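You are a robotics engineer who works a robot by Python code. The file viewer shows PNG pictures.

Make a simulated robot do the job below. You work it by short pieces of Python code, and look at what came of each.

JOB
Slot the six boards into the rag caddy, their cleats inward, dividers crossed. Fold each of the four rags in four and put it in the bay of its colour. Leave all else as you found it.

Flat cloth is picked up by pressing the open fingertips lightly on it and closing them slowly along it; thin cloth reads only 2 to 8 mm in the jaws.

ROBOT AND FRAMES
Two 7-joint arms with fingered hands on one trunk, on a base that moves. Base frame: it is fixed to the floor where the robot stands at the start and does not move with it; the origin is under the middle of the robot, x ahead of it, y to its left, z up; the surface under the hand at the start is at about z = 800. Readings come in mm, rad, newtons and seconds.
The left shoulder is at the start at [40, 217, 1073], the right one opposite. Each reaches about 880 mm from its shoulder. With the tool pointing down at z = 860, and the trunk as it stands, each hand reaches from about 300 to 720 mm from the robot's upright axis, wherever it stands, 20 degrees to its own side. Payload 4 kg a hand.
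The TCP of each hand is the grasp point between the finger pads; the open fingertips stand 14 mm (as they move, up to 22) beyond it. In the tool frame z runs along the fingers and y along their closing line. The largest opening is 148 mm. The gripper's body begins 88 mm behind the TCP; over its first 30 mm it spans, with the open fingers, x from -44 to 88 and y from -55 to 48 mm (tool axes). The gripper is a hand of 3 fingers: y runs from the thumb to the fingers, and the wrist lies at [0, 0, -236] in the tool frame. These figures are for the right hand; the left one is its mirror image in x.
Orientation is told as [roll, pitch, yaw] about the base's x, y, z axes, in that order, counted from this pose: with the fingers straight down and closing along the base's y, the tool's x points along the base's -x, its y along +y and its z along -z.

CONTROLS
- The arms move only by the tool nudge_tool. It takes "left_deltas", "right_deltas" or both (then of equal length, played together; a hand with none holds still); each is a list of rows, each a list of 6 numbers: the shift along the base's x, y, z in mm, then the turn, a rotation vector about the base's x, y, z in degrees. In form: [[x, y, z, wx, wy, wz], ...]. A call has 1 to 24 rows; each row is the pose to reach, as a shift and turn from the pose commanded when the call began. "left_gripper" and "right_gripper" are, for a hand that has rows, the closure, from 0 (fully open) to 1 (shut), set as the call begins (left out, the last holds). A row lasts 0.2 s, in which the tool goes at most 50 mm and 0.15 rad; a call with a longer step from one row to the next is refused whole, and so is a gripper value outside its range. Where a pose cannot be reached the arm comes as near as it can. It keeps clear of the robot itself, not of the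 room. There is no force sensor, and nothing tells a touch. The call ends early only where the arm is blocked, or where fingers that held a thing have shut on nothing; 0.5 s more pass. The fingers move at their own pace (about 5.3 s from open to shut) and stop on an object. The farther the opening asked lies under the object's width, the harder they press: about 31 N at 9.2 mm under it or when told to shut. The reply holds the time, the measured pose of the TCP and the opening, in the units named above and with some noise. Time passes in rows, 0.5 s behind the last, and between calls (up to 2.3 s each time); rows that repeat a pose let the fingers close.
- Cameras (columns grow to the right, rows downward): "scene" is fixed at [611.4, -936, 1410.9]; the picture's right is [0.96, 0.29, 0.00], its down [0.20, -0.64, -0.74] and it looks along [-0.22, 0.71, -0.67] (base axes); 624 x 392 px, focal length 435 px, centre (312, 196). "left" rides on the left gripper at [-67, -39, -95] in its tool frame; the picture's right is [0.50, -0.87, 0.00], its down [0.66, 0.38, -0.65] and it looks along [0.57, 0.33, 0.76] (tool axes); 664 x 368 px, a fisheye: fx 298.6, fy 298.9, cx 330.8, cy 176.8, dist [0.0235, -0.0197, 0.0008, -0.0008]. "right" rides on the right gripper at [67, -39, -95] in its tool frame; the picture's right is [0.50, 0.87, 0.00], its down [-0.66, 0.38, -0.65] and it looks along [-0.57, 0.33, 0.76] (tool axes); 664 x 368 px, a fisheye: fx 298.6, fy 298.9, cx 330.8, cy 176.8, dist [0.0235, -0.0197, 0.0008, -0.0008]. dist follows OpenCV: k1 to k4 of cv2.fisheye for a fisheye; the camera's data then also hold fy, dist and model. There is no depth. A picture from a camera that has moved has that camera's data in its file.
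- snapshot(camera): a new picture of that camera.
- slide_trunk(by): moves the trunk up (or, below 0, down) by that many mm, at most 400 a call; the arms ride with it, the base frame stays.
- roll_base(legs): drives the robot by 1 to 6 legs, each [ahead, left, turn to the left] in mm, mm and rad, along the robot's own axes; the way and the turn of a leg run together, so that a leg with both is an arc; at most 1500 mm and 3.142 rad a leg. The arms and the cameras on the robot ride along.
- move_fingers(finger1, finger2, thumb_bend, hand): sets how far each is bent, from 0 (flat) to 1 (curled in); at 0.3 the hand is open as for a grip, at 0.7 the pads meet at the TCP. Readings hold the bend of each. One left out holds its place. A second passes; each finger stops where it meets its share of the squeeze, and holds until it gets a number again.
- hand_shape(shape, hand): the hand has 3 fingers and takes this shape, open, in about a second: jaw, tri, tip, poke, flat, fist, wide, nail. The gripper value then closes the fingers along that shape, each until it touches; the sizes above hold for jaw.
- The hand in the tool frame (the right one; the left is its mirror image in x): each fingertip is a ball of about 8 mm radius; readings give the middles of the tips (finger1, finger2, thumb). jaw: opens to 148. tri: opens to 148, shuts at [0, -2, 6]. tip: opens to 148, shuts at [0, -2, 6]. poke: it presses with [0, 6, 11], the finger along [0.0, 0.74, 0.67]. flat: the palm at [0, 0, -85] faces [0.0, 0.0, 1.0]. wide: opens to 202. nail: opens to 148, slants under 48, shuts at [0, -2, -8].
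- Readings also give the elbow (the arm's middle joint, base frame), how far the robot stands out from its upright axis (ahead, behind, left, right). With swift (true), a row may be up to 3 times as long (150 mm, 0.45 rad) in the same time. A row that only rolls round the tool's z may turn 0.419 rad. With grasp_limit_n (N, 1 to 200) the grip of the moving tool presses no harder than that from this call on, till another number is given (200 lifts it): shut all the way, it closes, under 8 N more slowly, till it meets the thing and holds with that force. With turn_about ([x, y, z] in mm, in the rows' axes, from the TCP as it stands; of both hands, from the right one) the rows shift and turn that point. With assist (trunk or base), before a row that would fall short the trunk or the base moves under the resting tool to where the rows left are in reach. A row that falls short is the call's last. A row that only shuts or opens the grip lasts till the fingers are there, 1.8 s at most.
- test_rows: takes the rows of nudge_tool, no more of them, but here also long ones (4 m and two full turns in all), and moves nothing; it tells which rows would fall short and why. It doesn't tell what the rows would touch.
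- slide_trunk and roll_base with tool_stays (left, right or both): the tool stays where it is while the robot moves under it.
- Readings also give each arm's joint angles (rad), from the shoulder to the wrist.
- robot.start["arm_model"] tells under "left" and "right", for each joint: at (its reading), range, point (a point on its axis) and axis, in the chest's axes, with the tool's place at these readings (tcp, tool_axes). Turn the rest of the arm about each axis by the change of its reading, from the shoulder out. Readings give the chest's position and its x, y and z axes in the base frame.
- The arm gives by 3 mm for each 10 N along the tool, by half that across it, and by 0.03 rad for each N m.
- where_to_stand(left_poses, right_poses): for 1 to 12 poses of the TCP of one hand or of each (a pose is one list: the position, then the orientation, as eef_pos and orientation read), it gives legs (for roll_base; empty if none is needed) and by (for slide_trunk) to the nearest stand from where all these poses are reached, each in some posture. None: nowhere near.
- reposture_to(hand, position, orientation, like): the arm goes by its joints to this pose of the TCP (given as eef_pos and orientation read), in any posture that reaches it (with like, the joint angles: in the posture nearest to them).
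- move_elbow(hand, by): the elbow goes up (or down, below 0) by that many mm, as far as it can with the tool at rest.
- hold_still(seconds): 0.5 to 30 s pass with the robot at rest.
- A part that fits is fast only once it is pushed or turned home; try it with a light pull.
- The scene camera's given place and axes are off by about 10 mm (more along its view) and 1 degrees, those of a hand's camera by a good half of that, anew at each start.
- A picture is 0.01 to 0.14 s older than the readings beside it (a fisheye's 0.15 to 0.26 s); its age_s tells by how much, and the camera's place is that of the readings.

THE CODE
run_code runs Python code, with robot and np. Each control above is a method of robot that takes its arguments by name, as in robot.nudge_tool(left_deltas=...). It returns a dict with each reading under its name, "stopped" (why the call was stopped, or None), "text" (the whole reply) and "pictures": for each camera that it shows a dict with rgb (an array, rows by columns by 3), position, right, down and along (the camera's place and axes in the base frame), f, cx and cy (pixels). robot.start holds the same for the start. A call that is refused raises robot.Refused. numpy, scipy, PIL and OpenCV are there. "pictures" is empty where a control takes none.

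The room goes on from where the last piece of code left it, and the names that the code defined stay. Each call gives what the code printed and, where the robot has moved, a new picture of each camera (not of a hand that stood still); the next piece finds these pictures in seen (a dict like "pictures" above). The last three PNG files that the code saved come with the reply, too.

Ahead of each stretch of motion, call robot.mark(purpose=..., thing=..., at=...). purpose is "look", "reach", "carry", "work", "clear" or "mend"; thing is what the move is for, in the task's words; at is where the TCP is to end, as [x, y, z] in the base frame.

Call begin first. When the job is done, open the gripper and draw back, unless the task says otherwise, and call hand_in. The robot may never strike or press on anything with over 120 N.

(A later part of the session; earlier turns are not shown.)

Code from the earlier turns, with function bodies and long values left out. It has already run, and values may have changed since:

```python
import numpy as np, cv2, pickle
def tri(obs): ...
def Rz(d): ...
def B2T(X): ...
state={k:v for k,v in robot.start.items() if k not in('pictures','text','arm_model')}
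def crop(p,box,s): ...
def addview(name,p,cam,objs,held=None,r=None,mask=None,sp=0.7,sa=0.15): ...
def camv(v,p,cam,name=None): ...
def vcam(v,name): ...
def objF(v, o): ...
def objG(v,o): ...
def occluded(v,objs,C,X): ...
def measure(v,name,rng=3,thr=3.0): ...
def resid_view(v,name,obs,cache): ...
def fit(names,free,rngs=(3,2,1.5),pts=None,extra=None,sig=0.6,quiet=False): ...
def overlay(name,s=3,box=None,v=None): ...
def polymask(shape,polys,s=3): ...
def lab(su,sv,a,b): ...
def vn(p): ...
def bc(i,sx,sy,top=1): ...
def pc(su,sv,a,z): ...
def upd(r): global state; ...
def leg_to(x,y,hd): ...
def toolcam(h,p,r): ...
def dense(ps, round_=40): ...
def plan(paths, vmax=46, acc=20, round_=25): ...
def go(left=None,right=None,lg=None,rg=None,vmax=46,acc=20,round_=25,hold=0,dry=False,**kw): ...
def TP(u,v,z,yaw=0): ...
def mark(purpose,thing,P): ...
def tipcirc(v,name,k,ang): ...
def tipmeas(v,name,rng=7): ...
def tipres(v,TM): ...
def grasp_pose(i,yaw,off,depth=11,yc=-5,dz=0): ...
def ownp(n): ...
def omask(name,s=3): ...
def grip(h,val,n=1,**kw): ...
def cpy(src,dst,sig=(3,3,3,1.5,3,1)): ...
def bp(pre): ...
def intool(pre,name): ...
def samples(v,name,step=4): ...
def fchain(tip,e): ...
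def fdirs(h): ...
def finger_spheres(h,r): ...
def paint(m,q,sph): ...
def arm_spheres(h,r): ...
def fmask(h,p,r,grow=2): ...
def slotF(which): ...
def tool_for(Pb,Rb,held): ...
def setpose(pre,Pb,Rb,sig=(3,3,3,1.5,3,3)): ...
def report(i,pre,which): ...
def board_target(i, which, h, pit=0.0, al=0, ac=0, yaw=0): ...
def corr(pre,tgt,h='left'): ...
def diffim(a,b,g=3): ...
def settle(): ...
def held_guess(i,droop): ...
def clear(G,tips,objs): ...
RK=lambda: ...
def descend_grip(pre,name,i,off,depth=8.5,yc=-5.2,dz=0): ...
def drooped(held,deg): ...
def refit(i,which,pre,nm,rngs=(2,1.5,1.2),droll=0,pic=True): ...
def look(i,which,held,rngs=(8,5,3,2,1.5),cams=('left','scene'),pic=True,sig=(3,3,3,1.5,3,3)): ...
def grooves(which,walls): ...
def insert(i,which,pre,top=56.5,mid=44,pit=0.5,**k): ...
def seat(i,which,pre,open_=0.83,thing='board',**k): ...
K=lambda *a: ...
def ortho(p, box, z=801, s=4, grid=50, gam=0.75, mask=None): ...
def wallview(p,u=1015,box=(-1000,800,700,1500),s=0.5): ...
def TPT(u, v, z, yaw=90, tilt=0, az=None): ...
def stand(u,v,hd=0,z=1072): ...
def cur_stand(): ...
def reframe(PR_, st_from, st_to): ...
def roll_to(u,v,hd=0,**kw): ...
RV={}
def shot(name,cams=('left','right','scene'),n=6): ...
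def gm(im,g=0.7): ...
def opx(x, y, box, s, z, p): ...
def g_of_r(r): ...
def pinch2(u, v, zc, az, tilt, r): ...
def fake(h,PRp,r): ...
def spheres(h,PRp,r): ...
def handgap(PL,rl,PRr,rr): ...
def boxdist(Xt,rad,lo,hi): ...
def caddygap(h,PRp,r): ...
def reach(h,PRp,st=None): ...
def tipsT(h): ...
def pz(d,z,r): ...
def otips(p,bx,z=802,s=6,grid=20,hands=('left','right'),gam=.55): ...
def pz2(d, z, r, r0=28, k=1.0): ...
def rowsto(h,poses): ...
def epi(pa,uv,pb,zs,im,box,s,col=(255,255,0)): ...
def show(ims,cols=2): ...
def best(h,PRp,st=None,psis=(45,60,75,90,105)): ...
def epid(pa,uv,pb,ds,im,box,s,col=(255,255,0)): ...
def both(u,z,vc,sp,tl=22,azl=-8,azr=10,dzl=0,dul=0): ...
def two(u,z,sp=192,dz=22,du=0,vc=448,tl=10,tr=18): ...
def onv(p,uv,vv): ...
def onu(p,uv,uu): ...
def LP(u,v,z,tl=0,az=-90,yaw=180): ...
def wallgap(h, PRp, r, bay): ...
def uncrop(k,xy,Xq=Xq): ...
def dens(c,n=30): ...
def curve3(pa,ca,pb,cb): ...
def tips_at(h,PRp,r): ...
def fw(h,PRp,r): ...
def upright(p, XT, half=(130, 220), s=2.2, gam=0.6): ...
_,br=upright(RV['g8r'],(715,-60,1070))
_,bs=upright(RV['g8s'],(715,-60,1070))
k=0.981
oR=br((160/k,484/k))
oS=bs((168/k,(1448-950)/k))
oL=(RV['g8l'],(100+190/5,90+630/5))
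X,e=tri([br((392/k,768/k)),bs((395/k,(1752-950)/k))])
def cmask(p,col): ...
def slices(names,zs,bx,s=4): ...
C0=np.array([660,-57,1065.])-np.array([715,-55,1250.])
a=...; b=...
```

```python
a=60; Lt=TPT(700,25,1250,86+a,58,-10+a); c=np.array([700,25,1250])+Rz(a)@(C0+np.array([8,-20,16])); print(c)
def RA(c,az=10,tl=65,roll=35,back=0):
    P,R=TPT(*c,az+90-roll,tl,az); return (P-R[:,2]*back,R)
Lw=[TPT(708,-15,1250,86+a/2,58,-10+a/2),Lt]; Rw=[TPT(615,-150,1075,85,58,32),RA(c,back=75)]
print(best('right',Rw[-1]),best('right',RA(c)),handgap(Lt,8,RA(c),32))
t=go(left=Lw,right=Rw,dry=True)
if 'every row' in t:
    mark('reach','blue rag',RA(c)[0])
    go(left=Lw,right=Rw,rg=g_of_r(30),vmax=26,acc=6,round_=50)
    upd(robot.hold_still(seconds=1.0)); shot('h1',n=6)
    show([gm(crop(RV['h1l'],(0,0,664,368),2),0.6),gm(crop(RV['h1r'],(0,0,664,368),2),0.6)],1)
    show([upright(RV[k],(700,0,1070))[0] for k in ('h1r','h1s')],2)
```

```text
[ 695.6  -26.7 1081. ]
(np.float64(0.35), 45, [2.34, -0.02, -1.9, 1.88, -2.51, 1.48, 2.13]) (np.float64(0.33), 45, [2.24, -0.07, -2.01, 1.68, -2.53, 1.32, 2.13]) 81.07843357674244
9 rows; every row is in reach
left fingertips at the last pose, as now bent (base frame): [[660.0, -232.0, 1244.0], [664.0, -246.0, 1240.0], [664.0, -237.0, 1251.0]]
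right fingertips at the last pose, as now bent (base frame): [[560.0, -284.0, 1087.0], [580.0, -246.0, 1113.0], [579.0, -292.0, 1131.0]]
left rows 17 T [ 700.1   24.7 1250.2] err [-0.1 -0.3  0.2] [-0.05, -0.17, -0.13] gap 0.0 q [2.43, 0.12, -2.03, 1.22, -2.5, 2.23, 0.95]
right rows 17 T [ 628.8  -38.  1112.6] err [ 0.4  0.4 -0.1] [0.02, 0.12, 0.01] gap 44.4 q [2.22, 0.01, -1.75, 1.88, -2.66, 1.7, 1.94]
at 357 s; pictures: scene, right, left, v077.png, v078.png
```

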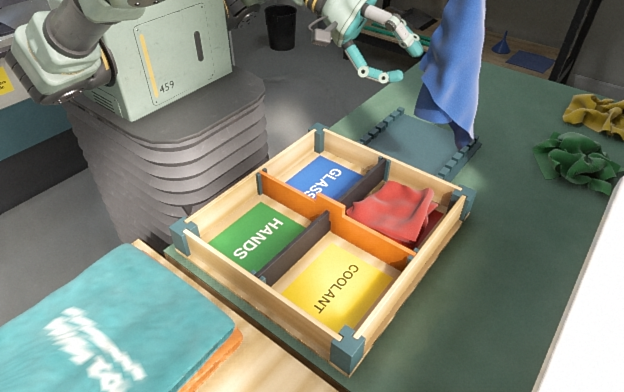

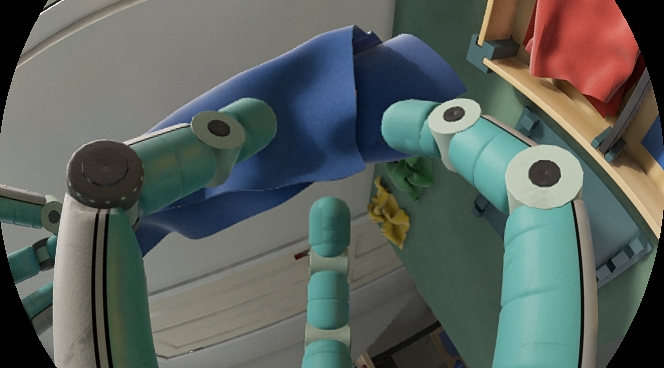

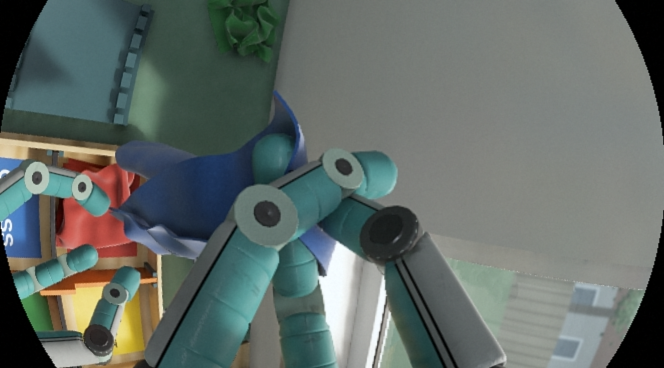

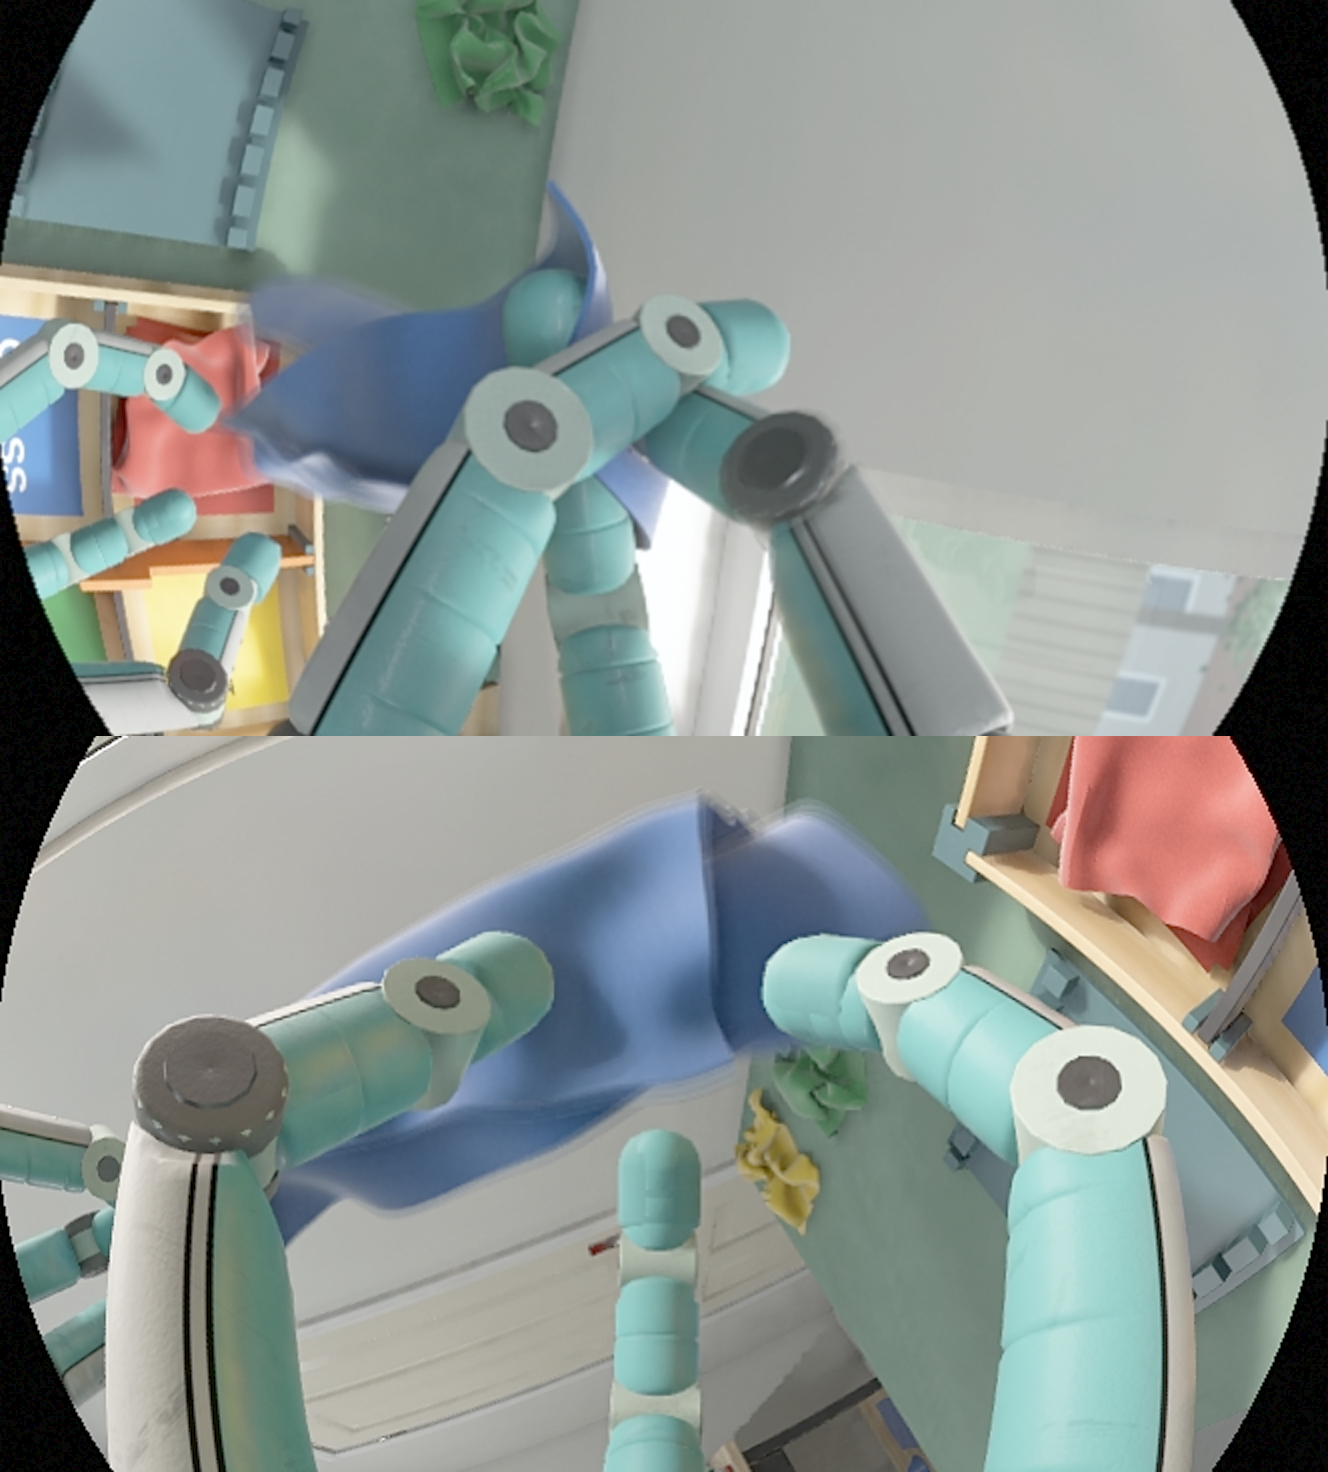

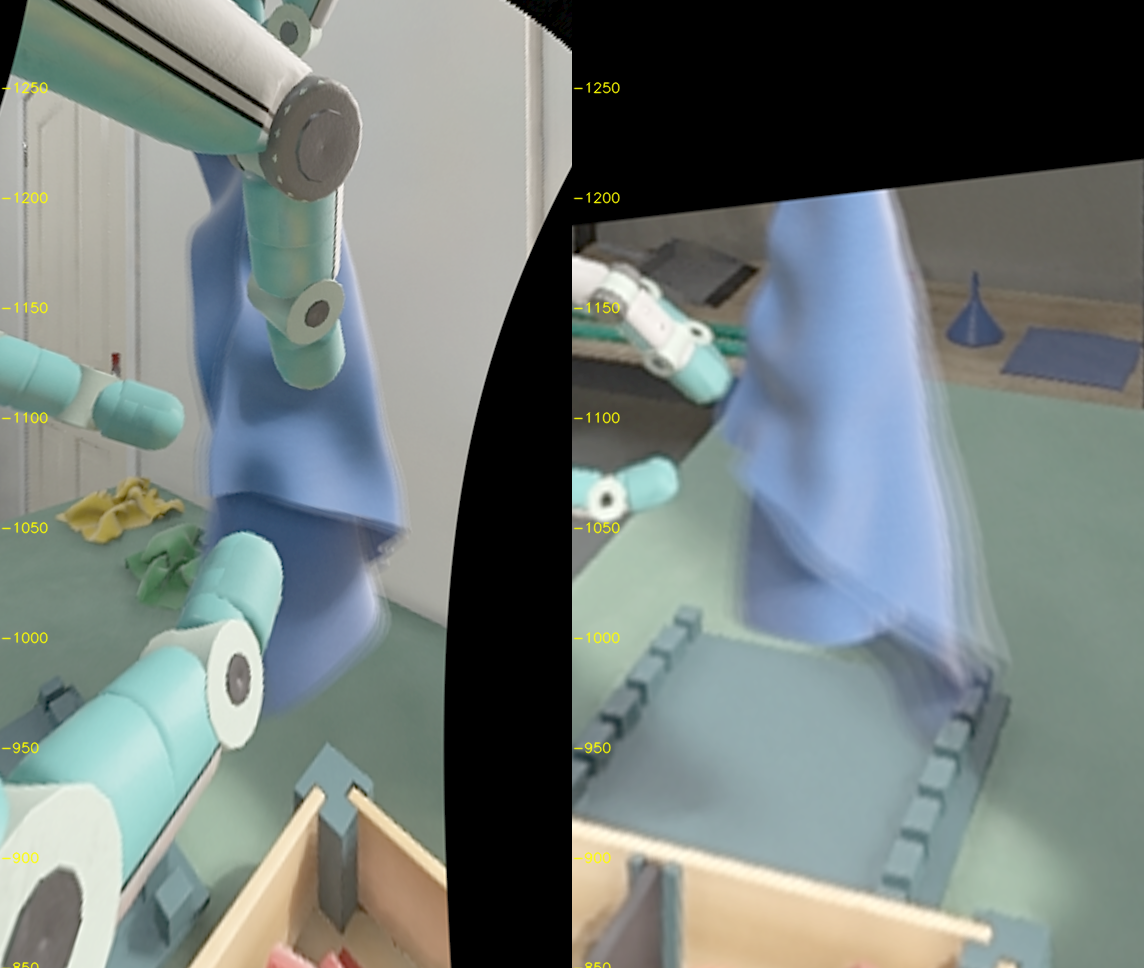

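```python
shot('h2',n=4)
print(state['left_fingertips'],state['left_finger_gap'])
a_,br=upright(RV['h2r'],(690,0,1100),(90,170),3.2); b_,bs=upright(RV['h2s'],(690,0,1100),(90,170),3.2)
show([a_,b_],2)
show([gm(crop(RV['h2l'],(60,70,420,310),4),0.6)],1)
show([gm(crop(RV['h2r'],(100,10,480,280),4),0.6)],1)
```

```text
[[1.9, -19.8, -3.3], [-27.2, 3.9, -10.3], [-0.1, 15.7, -5.8]] 0.0
at 362 s; pictures: v079.png, v080.png, v081.png
```

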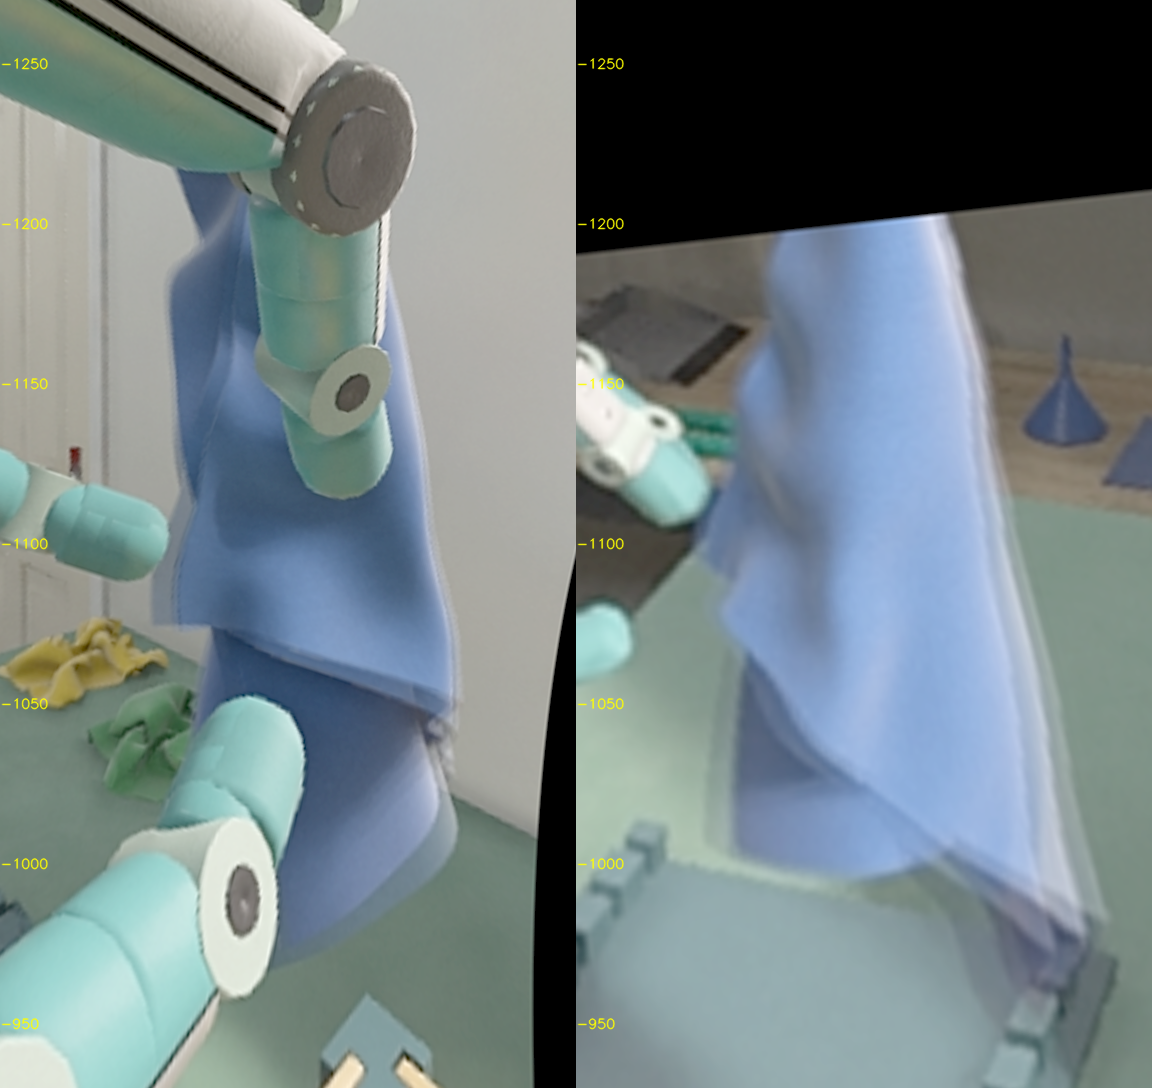

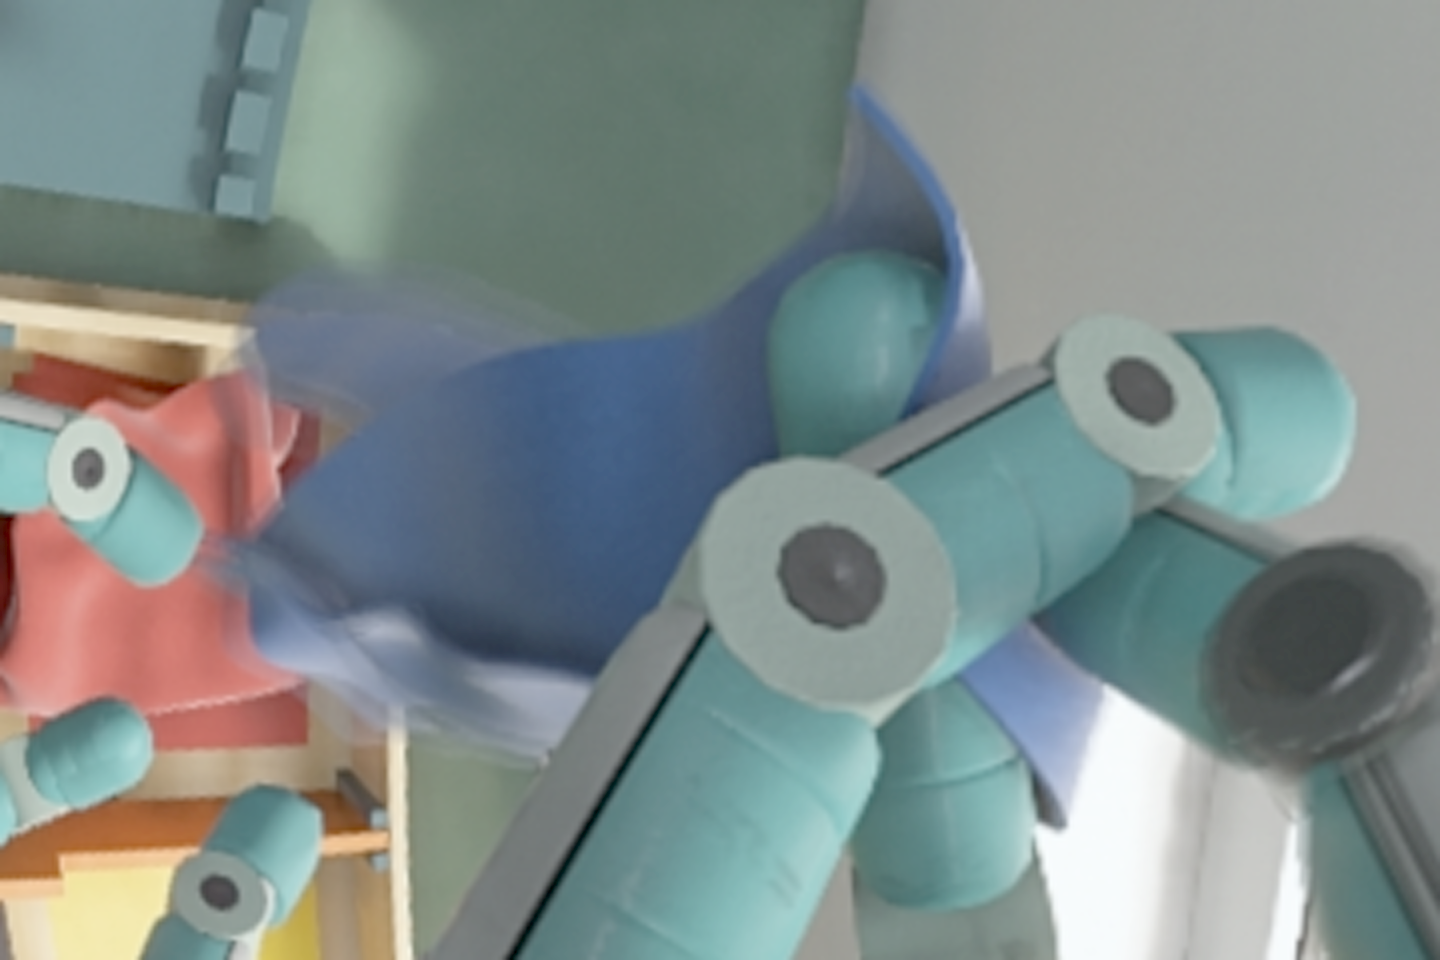

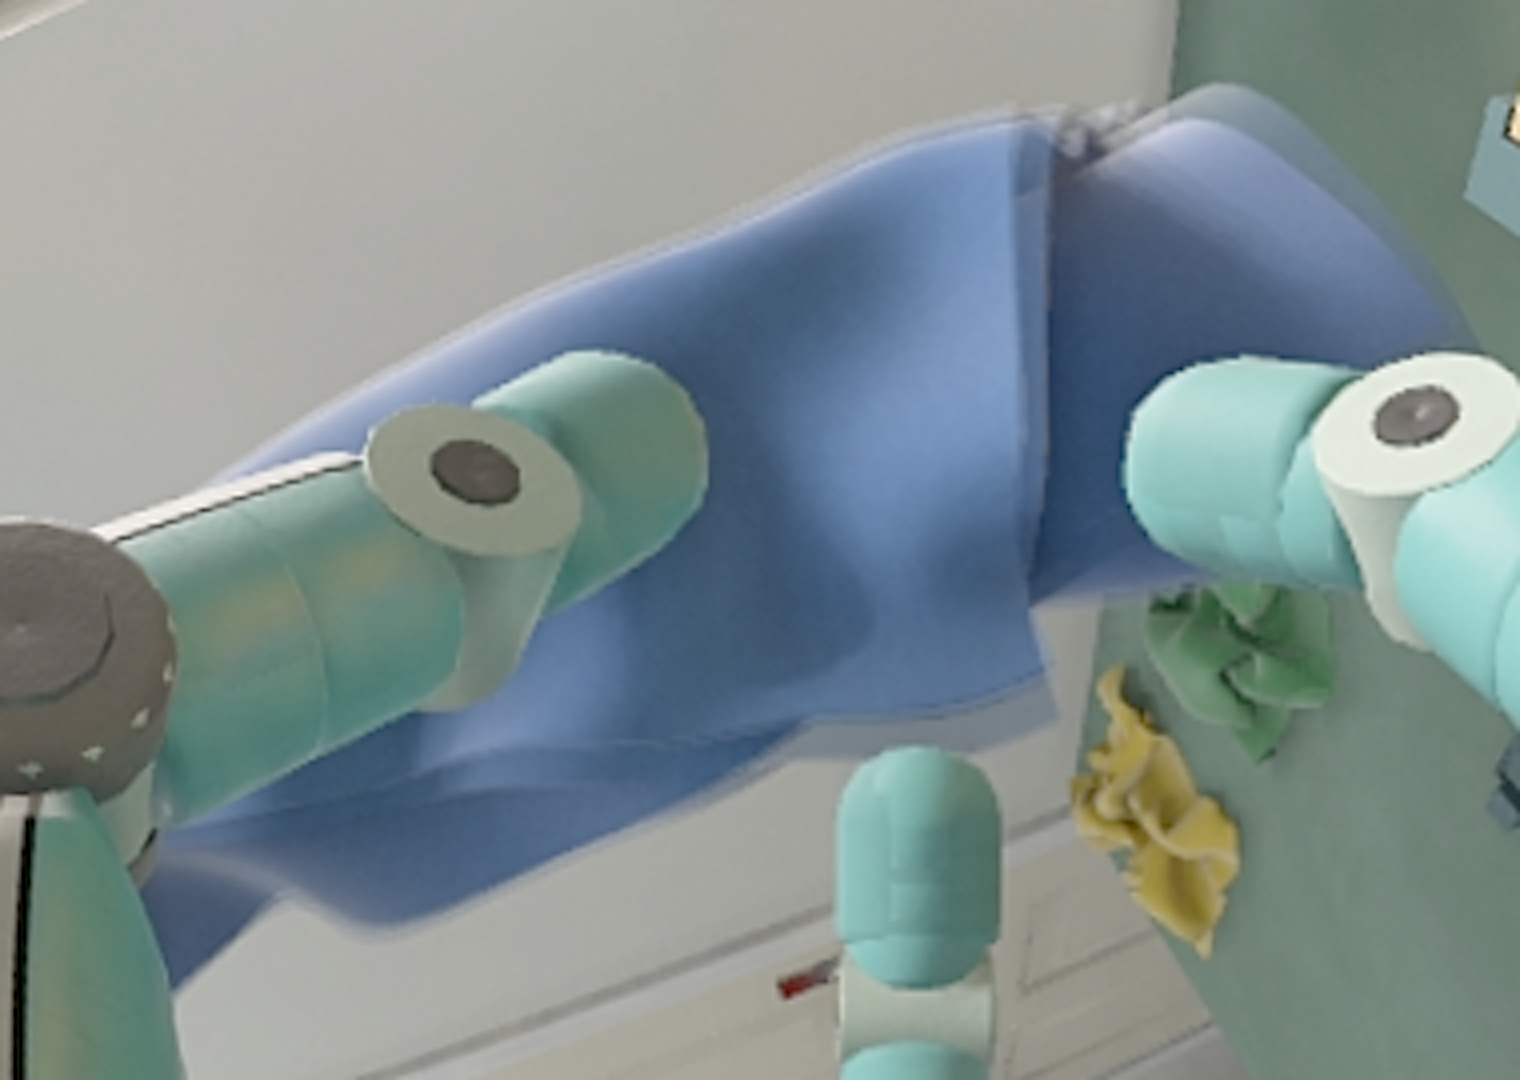

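```python
oR=br((168,624)); oS=bs((700-576,545)); oL=(RV['h2l'],(60+215/4,70+560/4))
for o in ([oR,oS,oL],[oR,oL],[oR,oS],[oS,oL]):
    X,e=tri(o); print(B2T(X),e)
oR=br((245,635)); oS=bs((722-576,612)); oL=(RV['h2l'],(60+258/4,70+645/4))
X,e=tri([oR,oS,oL]); print('edge',B2T(X),e)
print(tipsT('right'))
show(slices(['h2l'],[1075,1100],(620,770,-80,70),s=5),2)
```

```text
[ 641.4  -13.5 1096.1] [11.2, 1.5, 7.2]
[ 642.8  -13.2 1093.6] [10.9, 6.6]
[ 638.4  -10.1 1094.2] [4.3, 1.3]
[ 643.8  -15.6 1099.9] [1.6, 3.3]
edge [ 653.8  -29.3 1089.6] [13.4, 1.9, 6.4]
[[ 624.7  -52.1 1086.5]
 [ 630.    -8.5 1112.3]
 [ 648.3  -53.2 1132.2]]
at 362 s; pictures: v082.png
```

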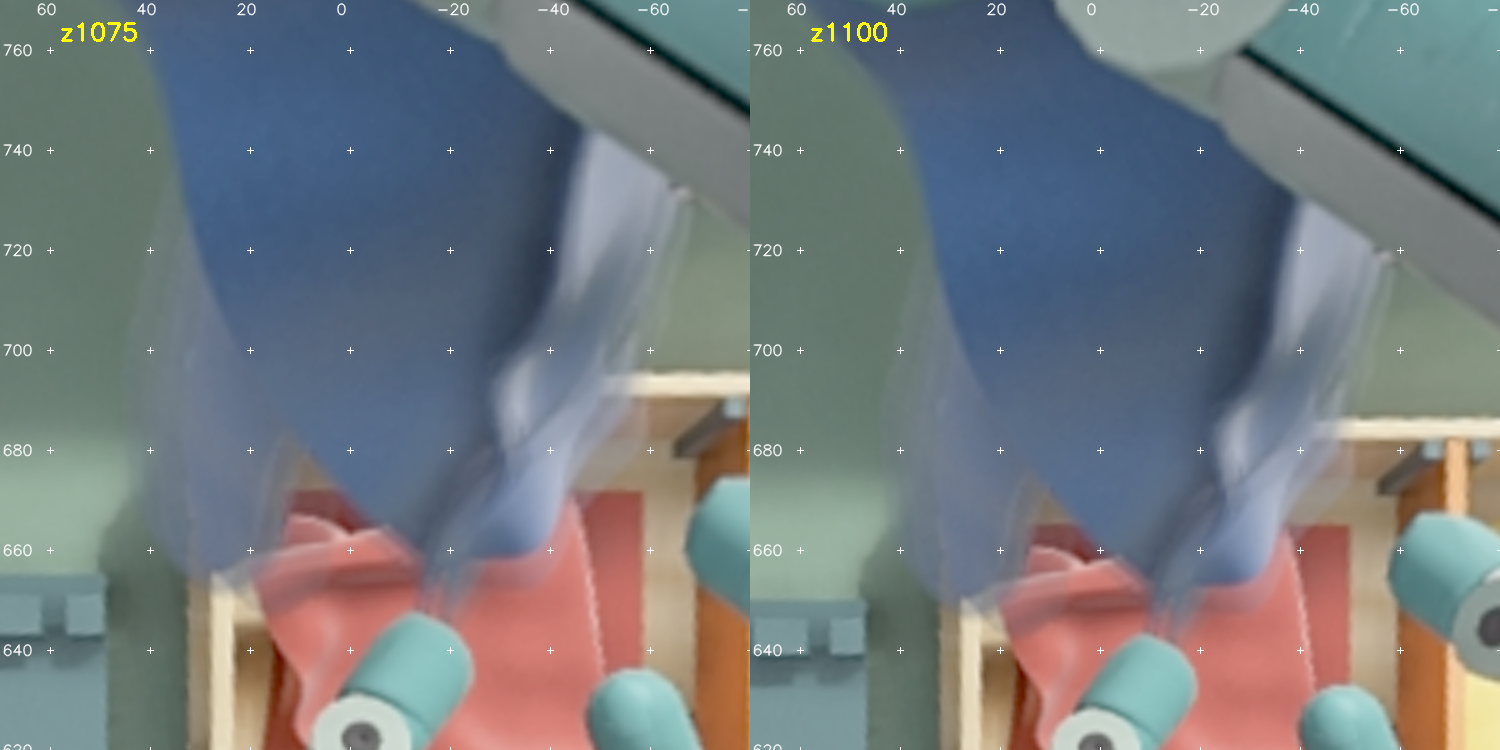

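```python
go(right=[RA((636,-27,1113),az=6,tl=66),RA((657,-27,1113),az=4,tl=68)],vmax=12,acc=6,round_=5)
shot('h3',n=1)
print(tipsT('right'))
show([gm(crop(RV['h3r'],(140,10,480,280),3),0.6),gm(crop(RV['h3l'],(20,120,260,340),4),0.6)],1)
```

```text
right rows 5 T [ 656.9  -26.7 1112.8] err [ 0.1  0.3 -0.2] [0.04, -0.28, 0.12] gap 44.4 q [2.28, -0.1, -1.88, 1.74, -2.61, 1.64, 2.07]
[[ 652.9  -39.5 1086. ]
 [ 661.1    3.1 1112.6]
 [ 673.6  -43.3 1133. ]]
at 367 s; pictures: scene, right, v083.png
```

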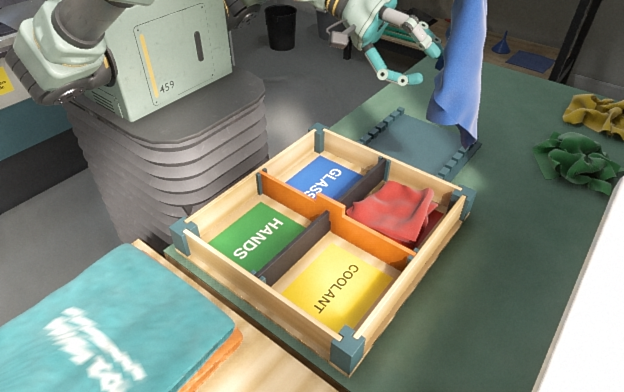

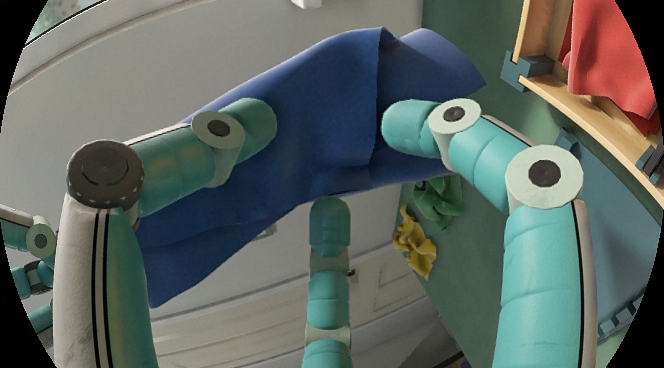

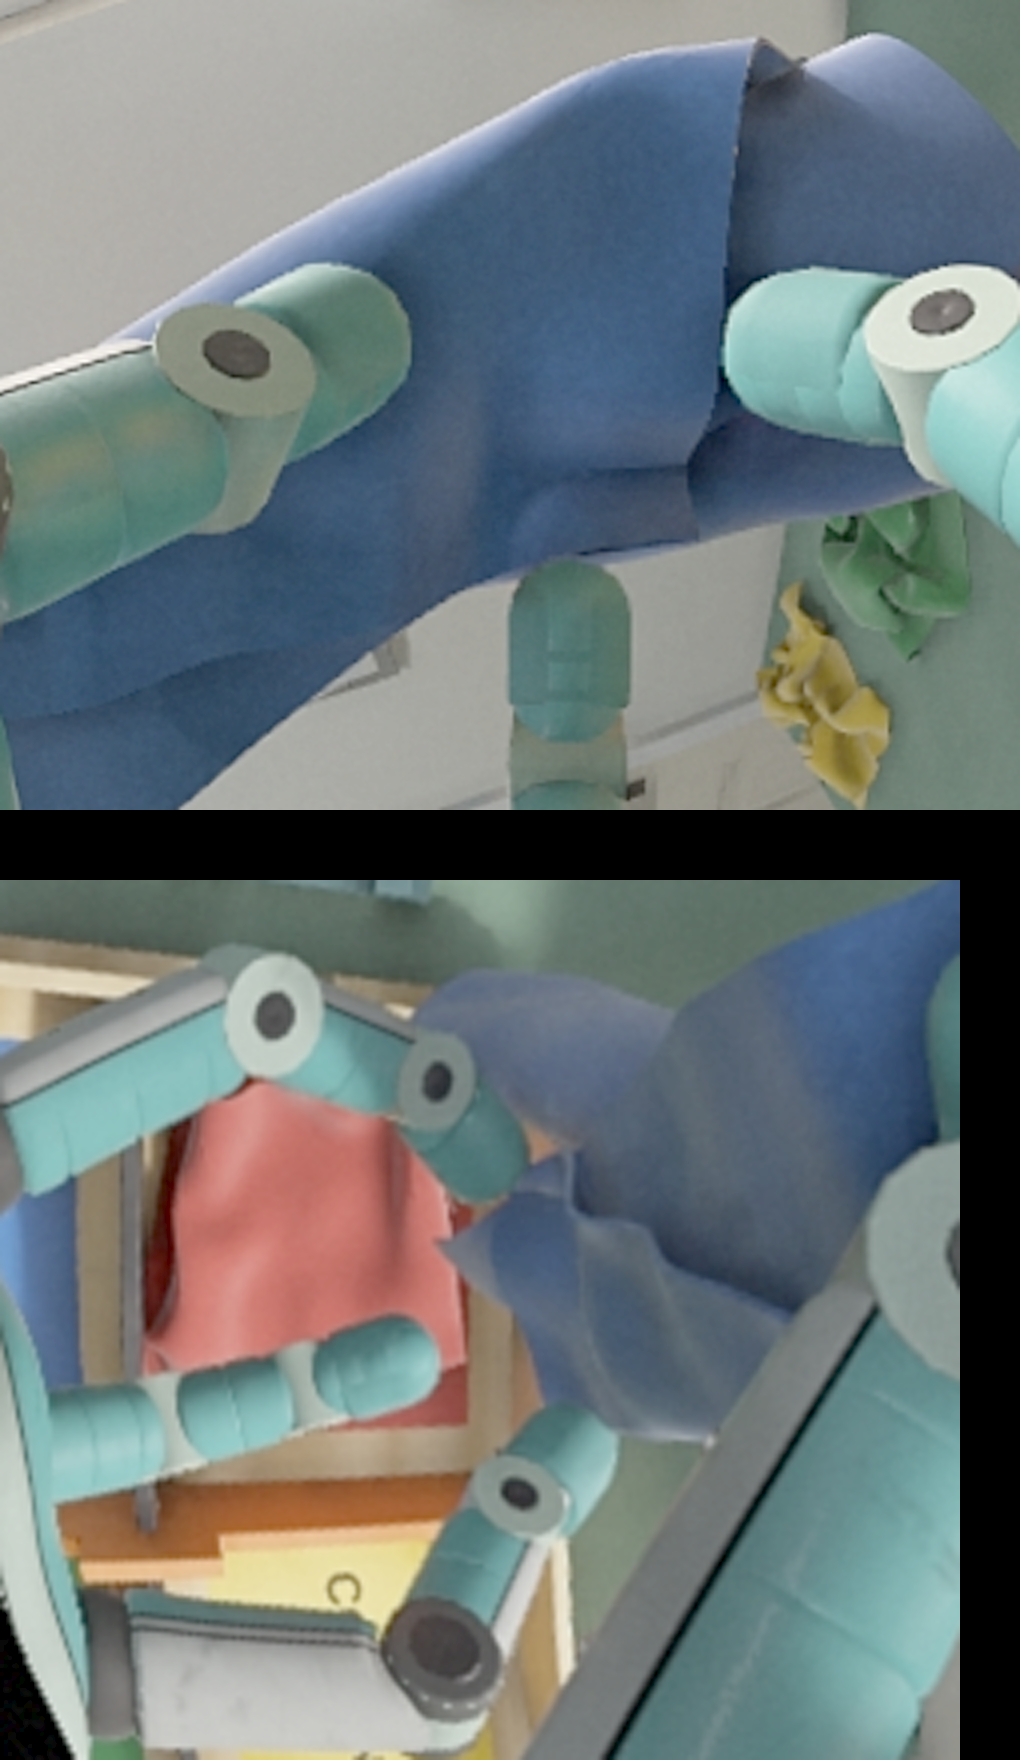

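```python
oR=(RV['h3r'],(140+698/3,10+540/3)); oL=(RV['h3l'],(20+440/4,120+363/4))
X,e=tri([oR,oL]); print(B2T(X),e)
shot('h4',n=1)
a_,br=upright(RV['h4r'],(680,-10,1110),(70,90),5); b_,bs=upright(RV['h4s'],(680,-10,1110),(70,90),5); c_,_=upright(RV['h3s'],(680,-10,1110),(70,90),5)
show([a_,b_],2)
show(slices(['h3l','h4l'],[1095,1125],(620,740,-70,50),s=5),2)
print(B2T(RV['h4l']['position']),B2T(RV['h4r']['position']),state['left_fingertips'])
```

```text
[ 657.2  -13.2 1097.1] [8.3, 4.3]
[ 603.1   29.1 1328.2] [ 584.6  -99.5 1136.4] [[4.2, -21.9, -5.0], [-28.8, 1.9, -12.0], [0.3, 17.2, -5.9]]
at 371 s; pictures: v084.png, v085.png
```

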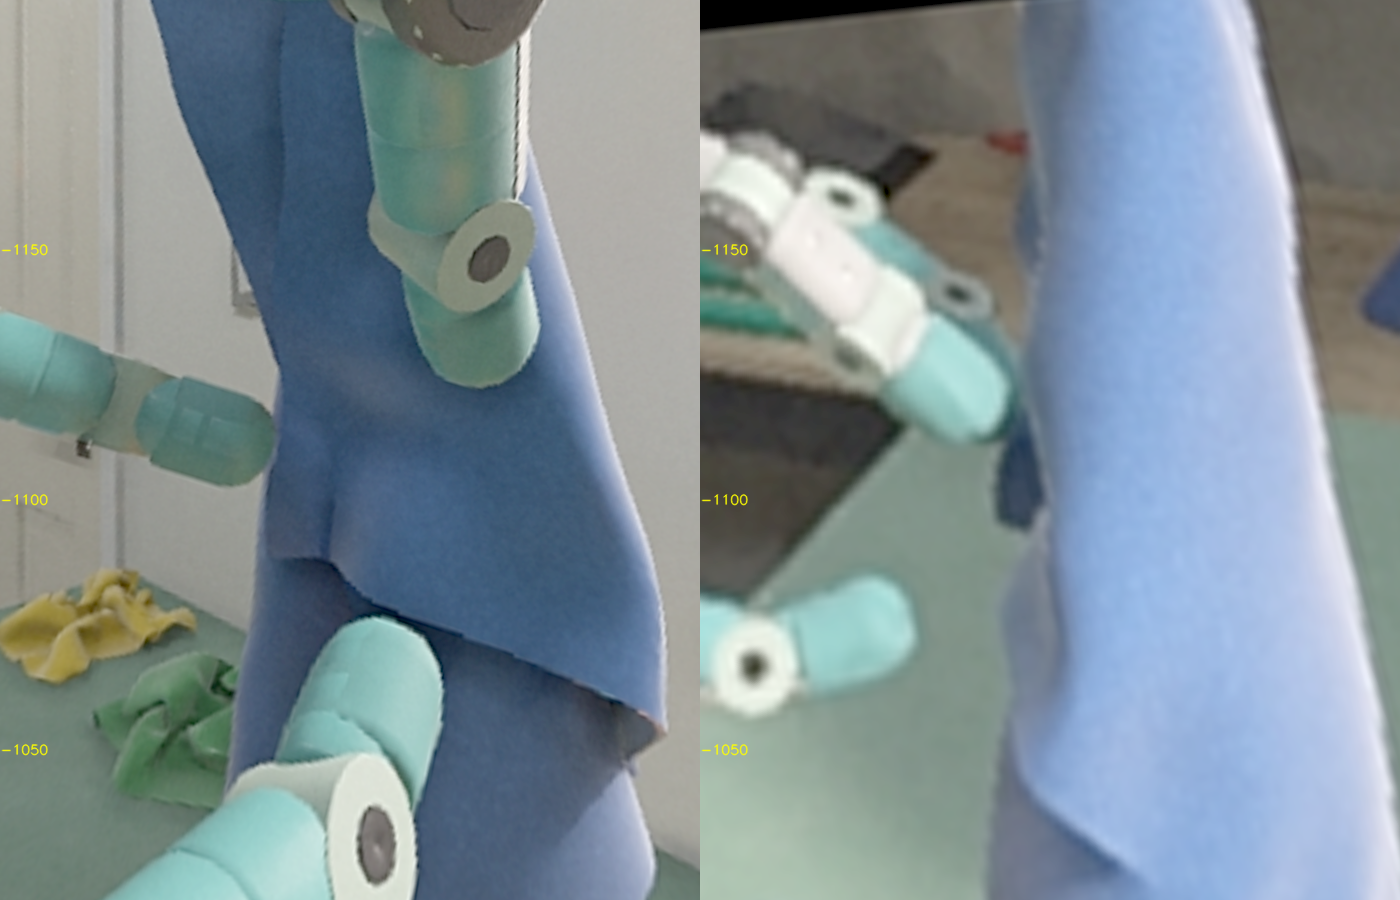

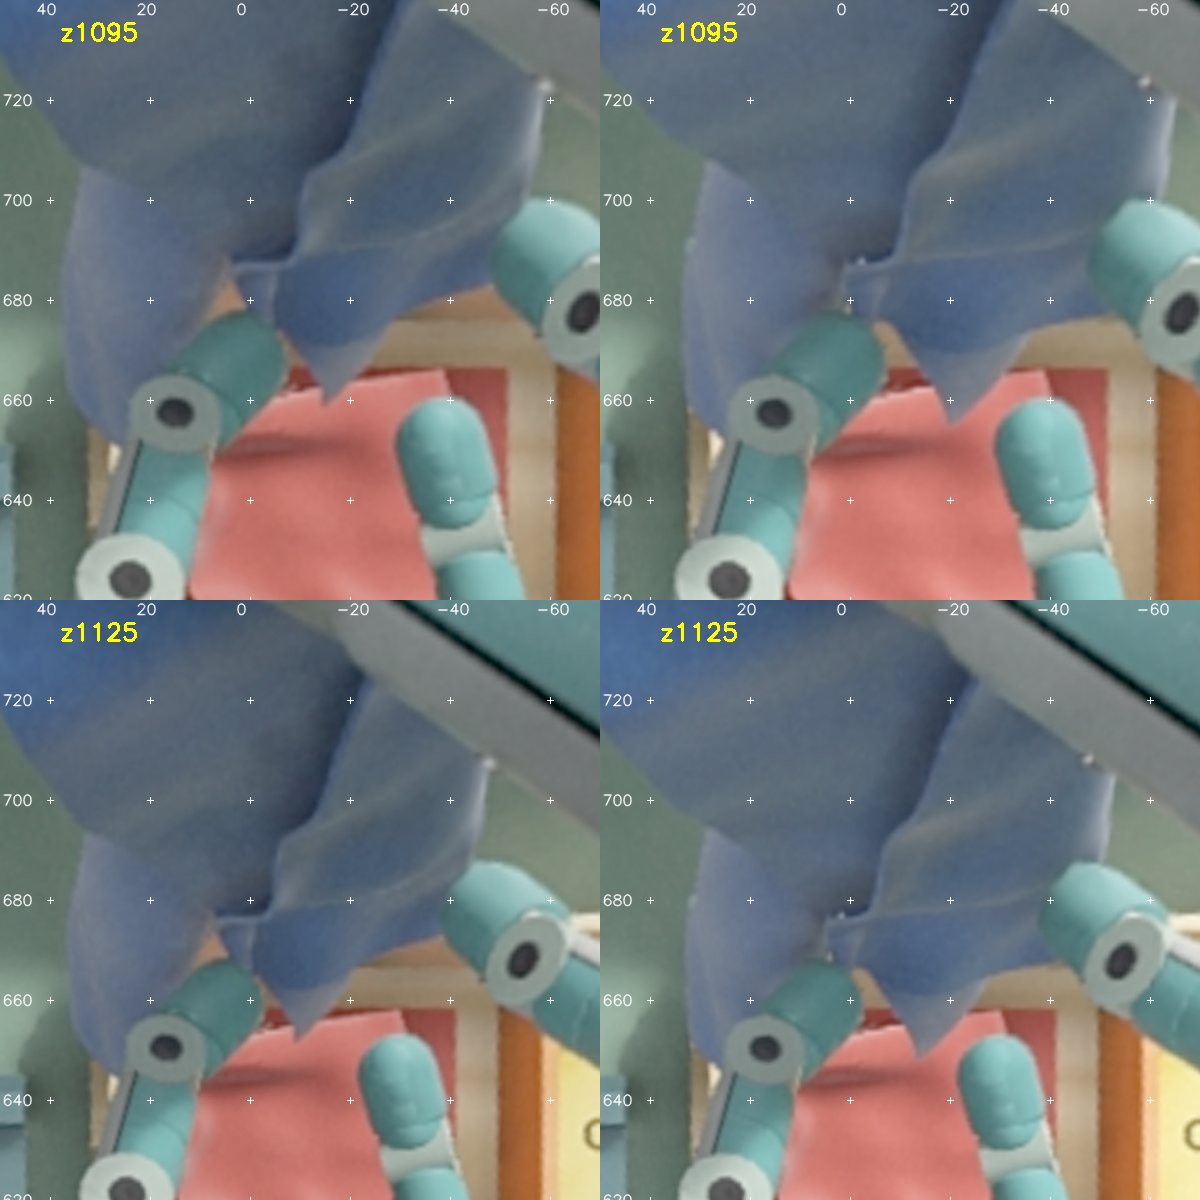

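```python
def RC(c,az,tl,roll):
    P,R=TPT(*c,az+90-roll,tl,az); return (P-R[:,2]*6,R)
W=[RC((657,-12,1108),-6,60,60),RC((673,-8,1106),-10,58,70),RC((673,-14,1106),-10,58,70)]
for w in W: print(tips_at('right',w,40).round().tolist(),best('right',w))
t=go(right=W,dry=True)
if 'every row' in t:
    go(right=W,rg=g_of_r(40),vmax=22,acc=8,round_=5)
    shot('h5',n=1); print(tipsT('right'),state['left_fingertips'])
    show([gm(crop(RV['h5r'],(140,10,480,280),3),0.6),gm(crop(RV['h5l'],(20,100,260,340),4),0.6)],1)
```

```text
[[637.0, -10.0, 1073.0], [671.0, 21.0, 1125.0], [663.0, -47.0, 1125.0]] (np.float64(0.2), 60, [2.13, -0.2, -1.69, 1.49, -2.66, 1.96, 2.18])
[[654.0, 2.0, 1073.0], [692.0, 20.0, 1128.0], [674.0, -46.0, 1118.0]] (np.float64(0.15), 60, [2.12, -0.25, -1.7, 1.33, -2.63, 1.97, 2.31])
[[654.0, -4.0, 1073.0], [692.0, 14.0, 1128.0], [674.0, -52.0, 1118.0]] (np.float64(0.17), 60, [2.12, -0.23, -1.7, 1.36, -2.63, 1.97, 2.32])
8 rows; every row is in reach
right fingertips at the last pose, as now bent (base frame): [[607.0, -254.0, 1081.0], [639.0, -253.0, 1122.0], [607.0, -294.0, 1115.0]]
right rows 14 T [ 667.9  -13.1 1109. ] err [-0.   0.  -0.2] [-0.09, 0.35, 0.09] gap 64.1 q [2.19, -0.25, -1.77, 1.35, -2.51, 1.89, 2.38]
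[[ 654.8   -3.7 1072.6]
 [ 692.2   14.2 1127.8]
 [ 673.6  -52.7 1117.7]] [[5.3, -22.6, -7.1], [-30.2, 1.5, -13.2], [-0.4, 17.9, -5.9]]
scaled 0.99
at 376 s; pictures: scene, right, v086.png
```

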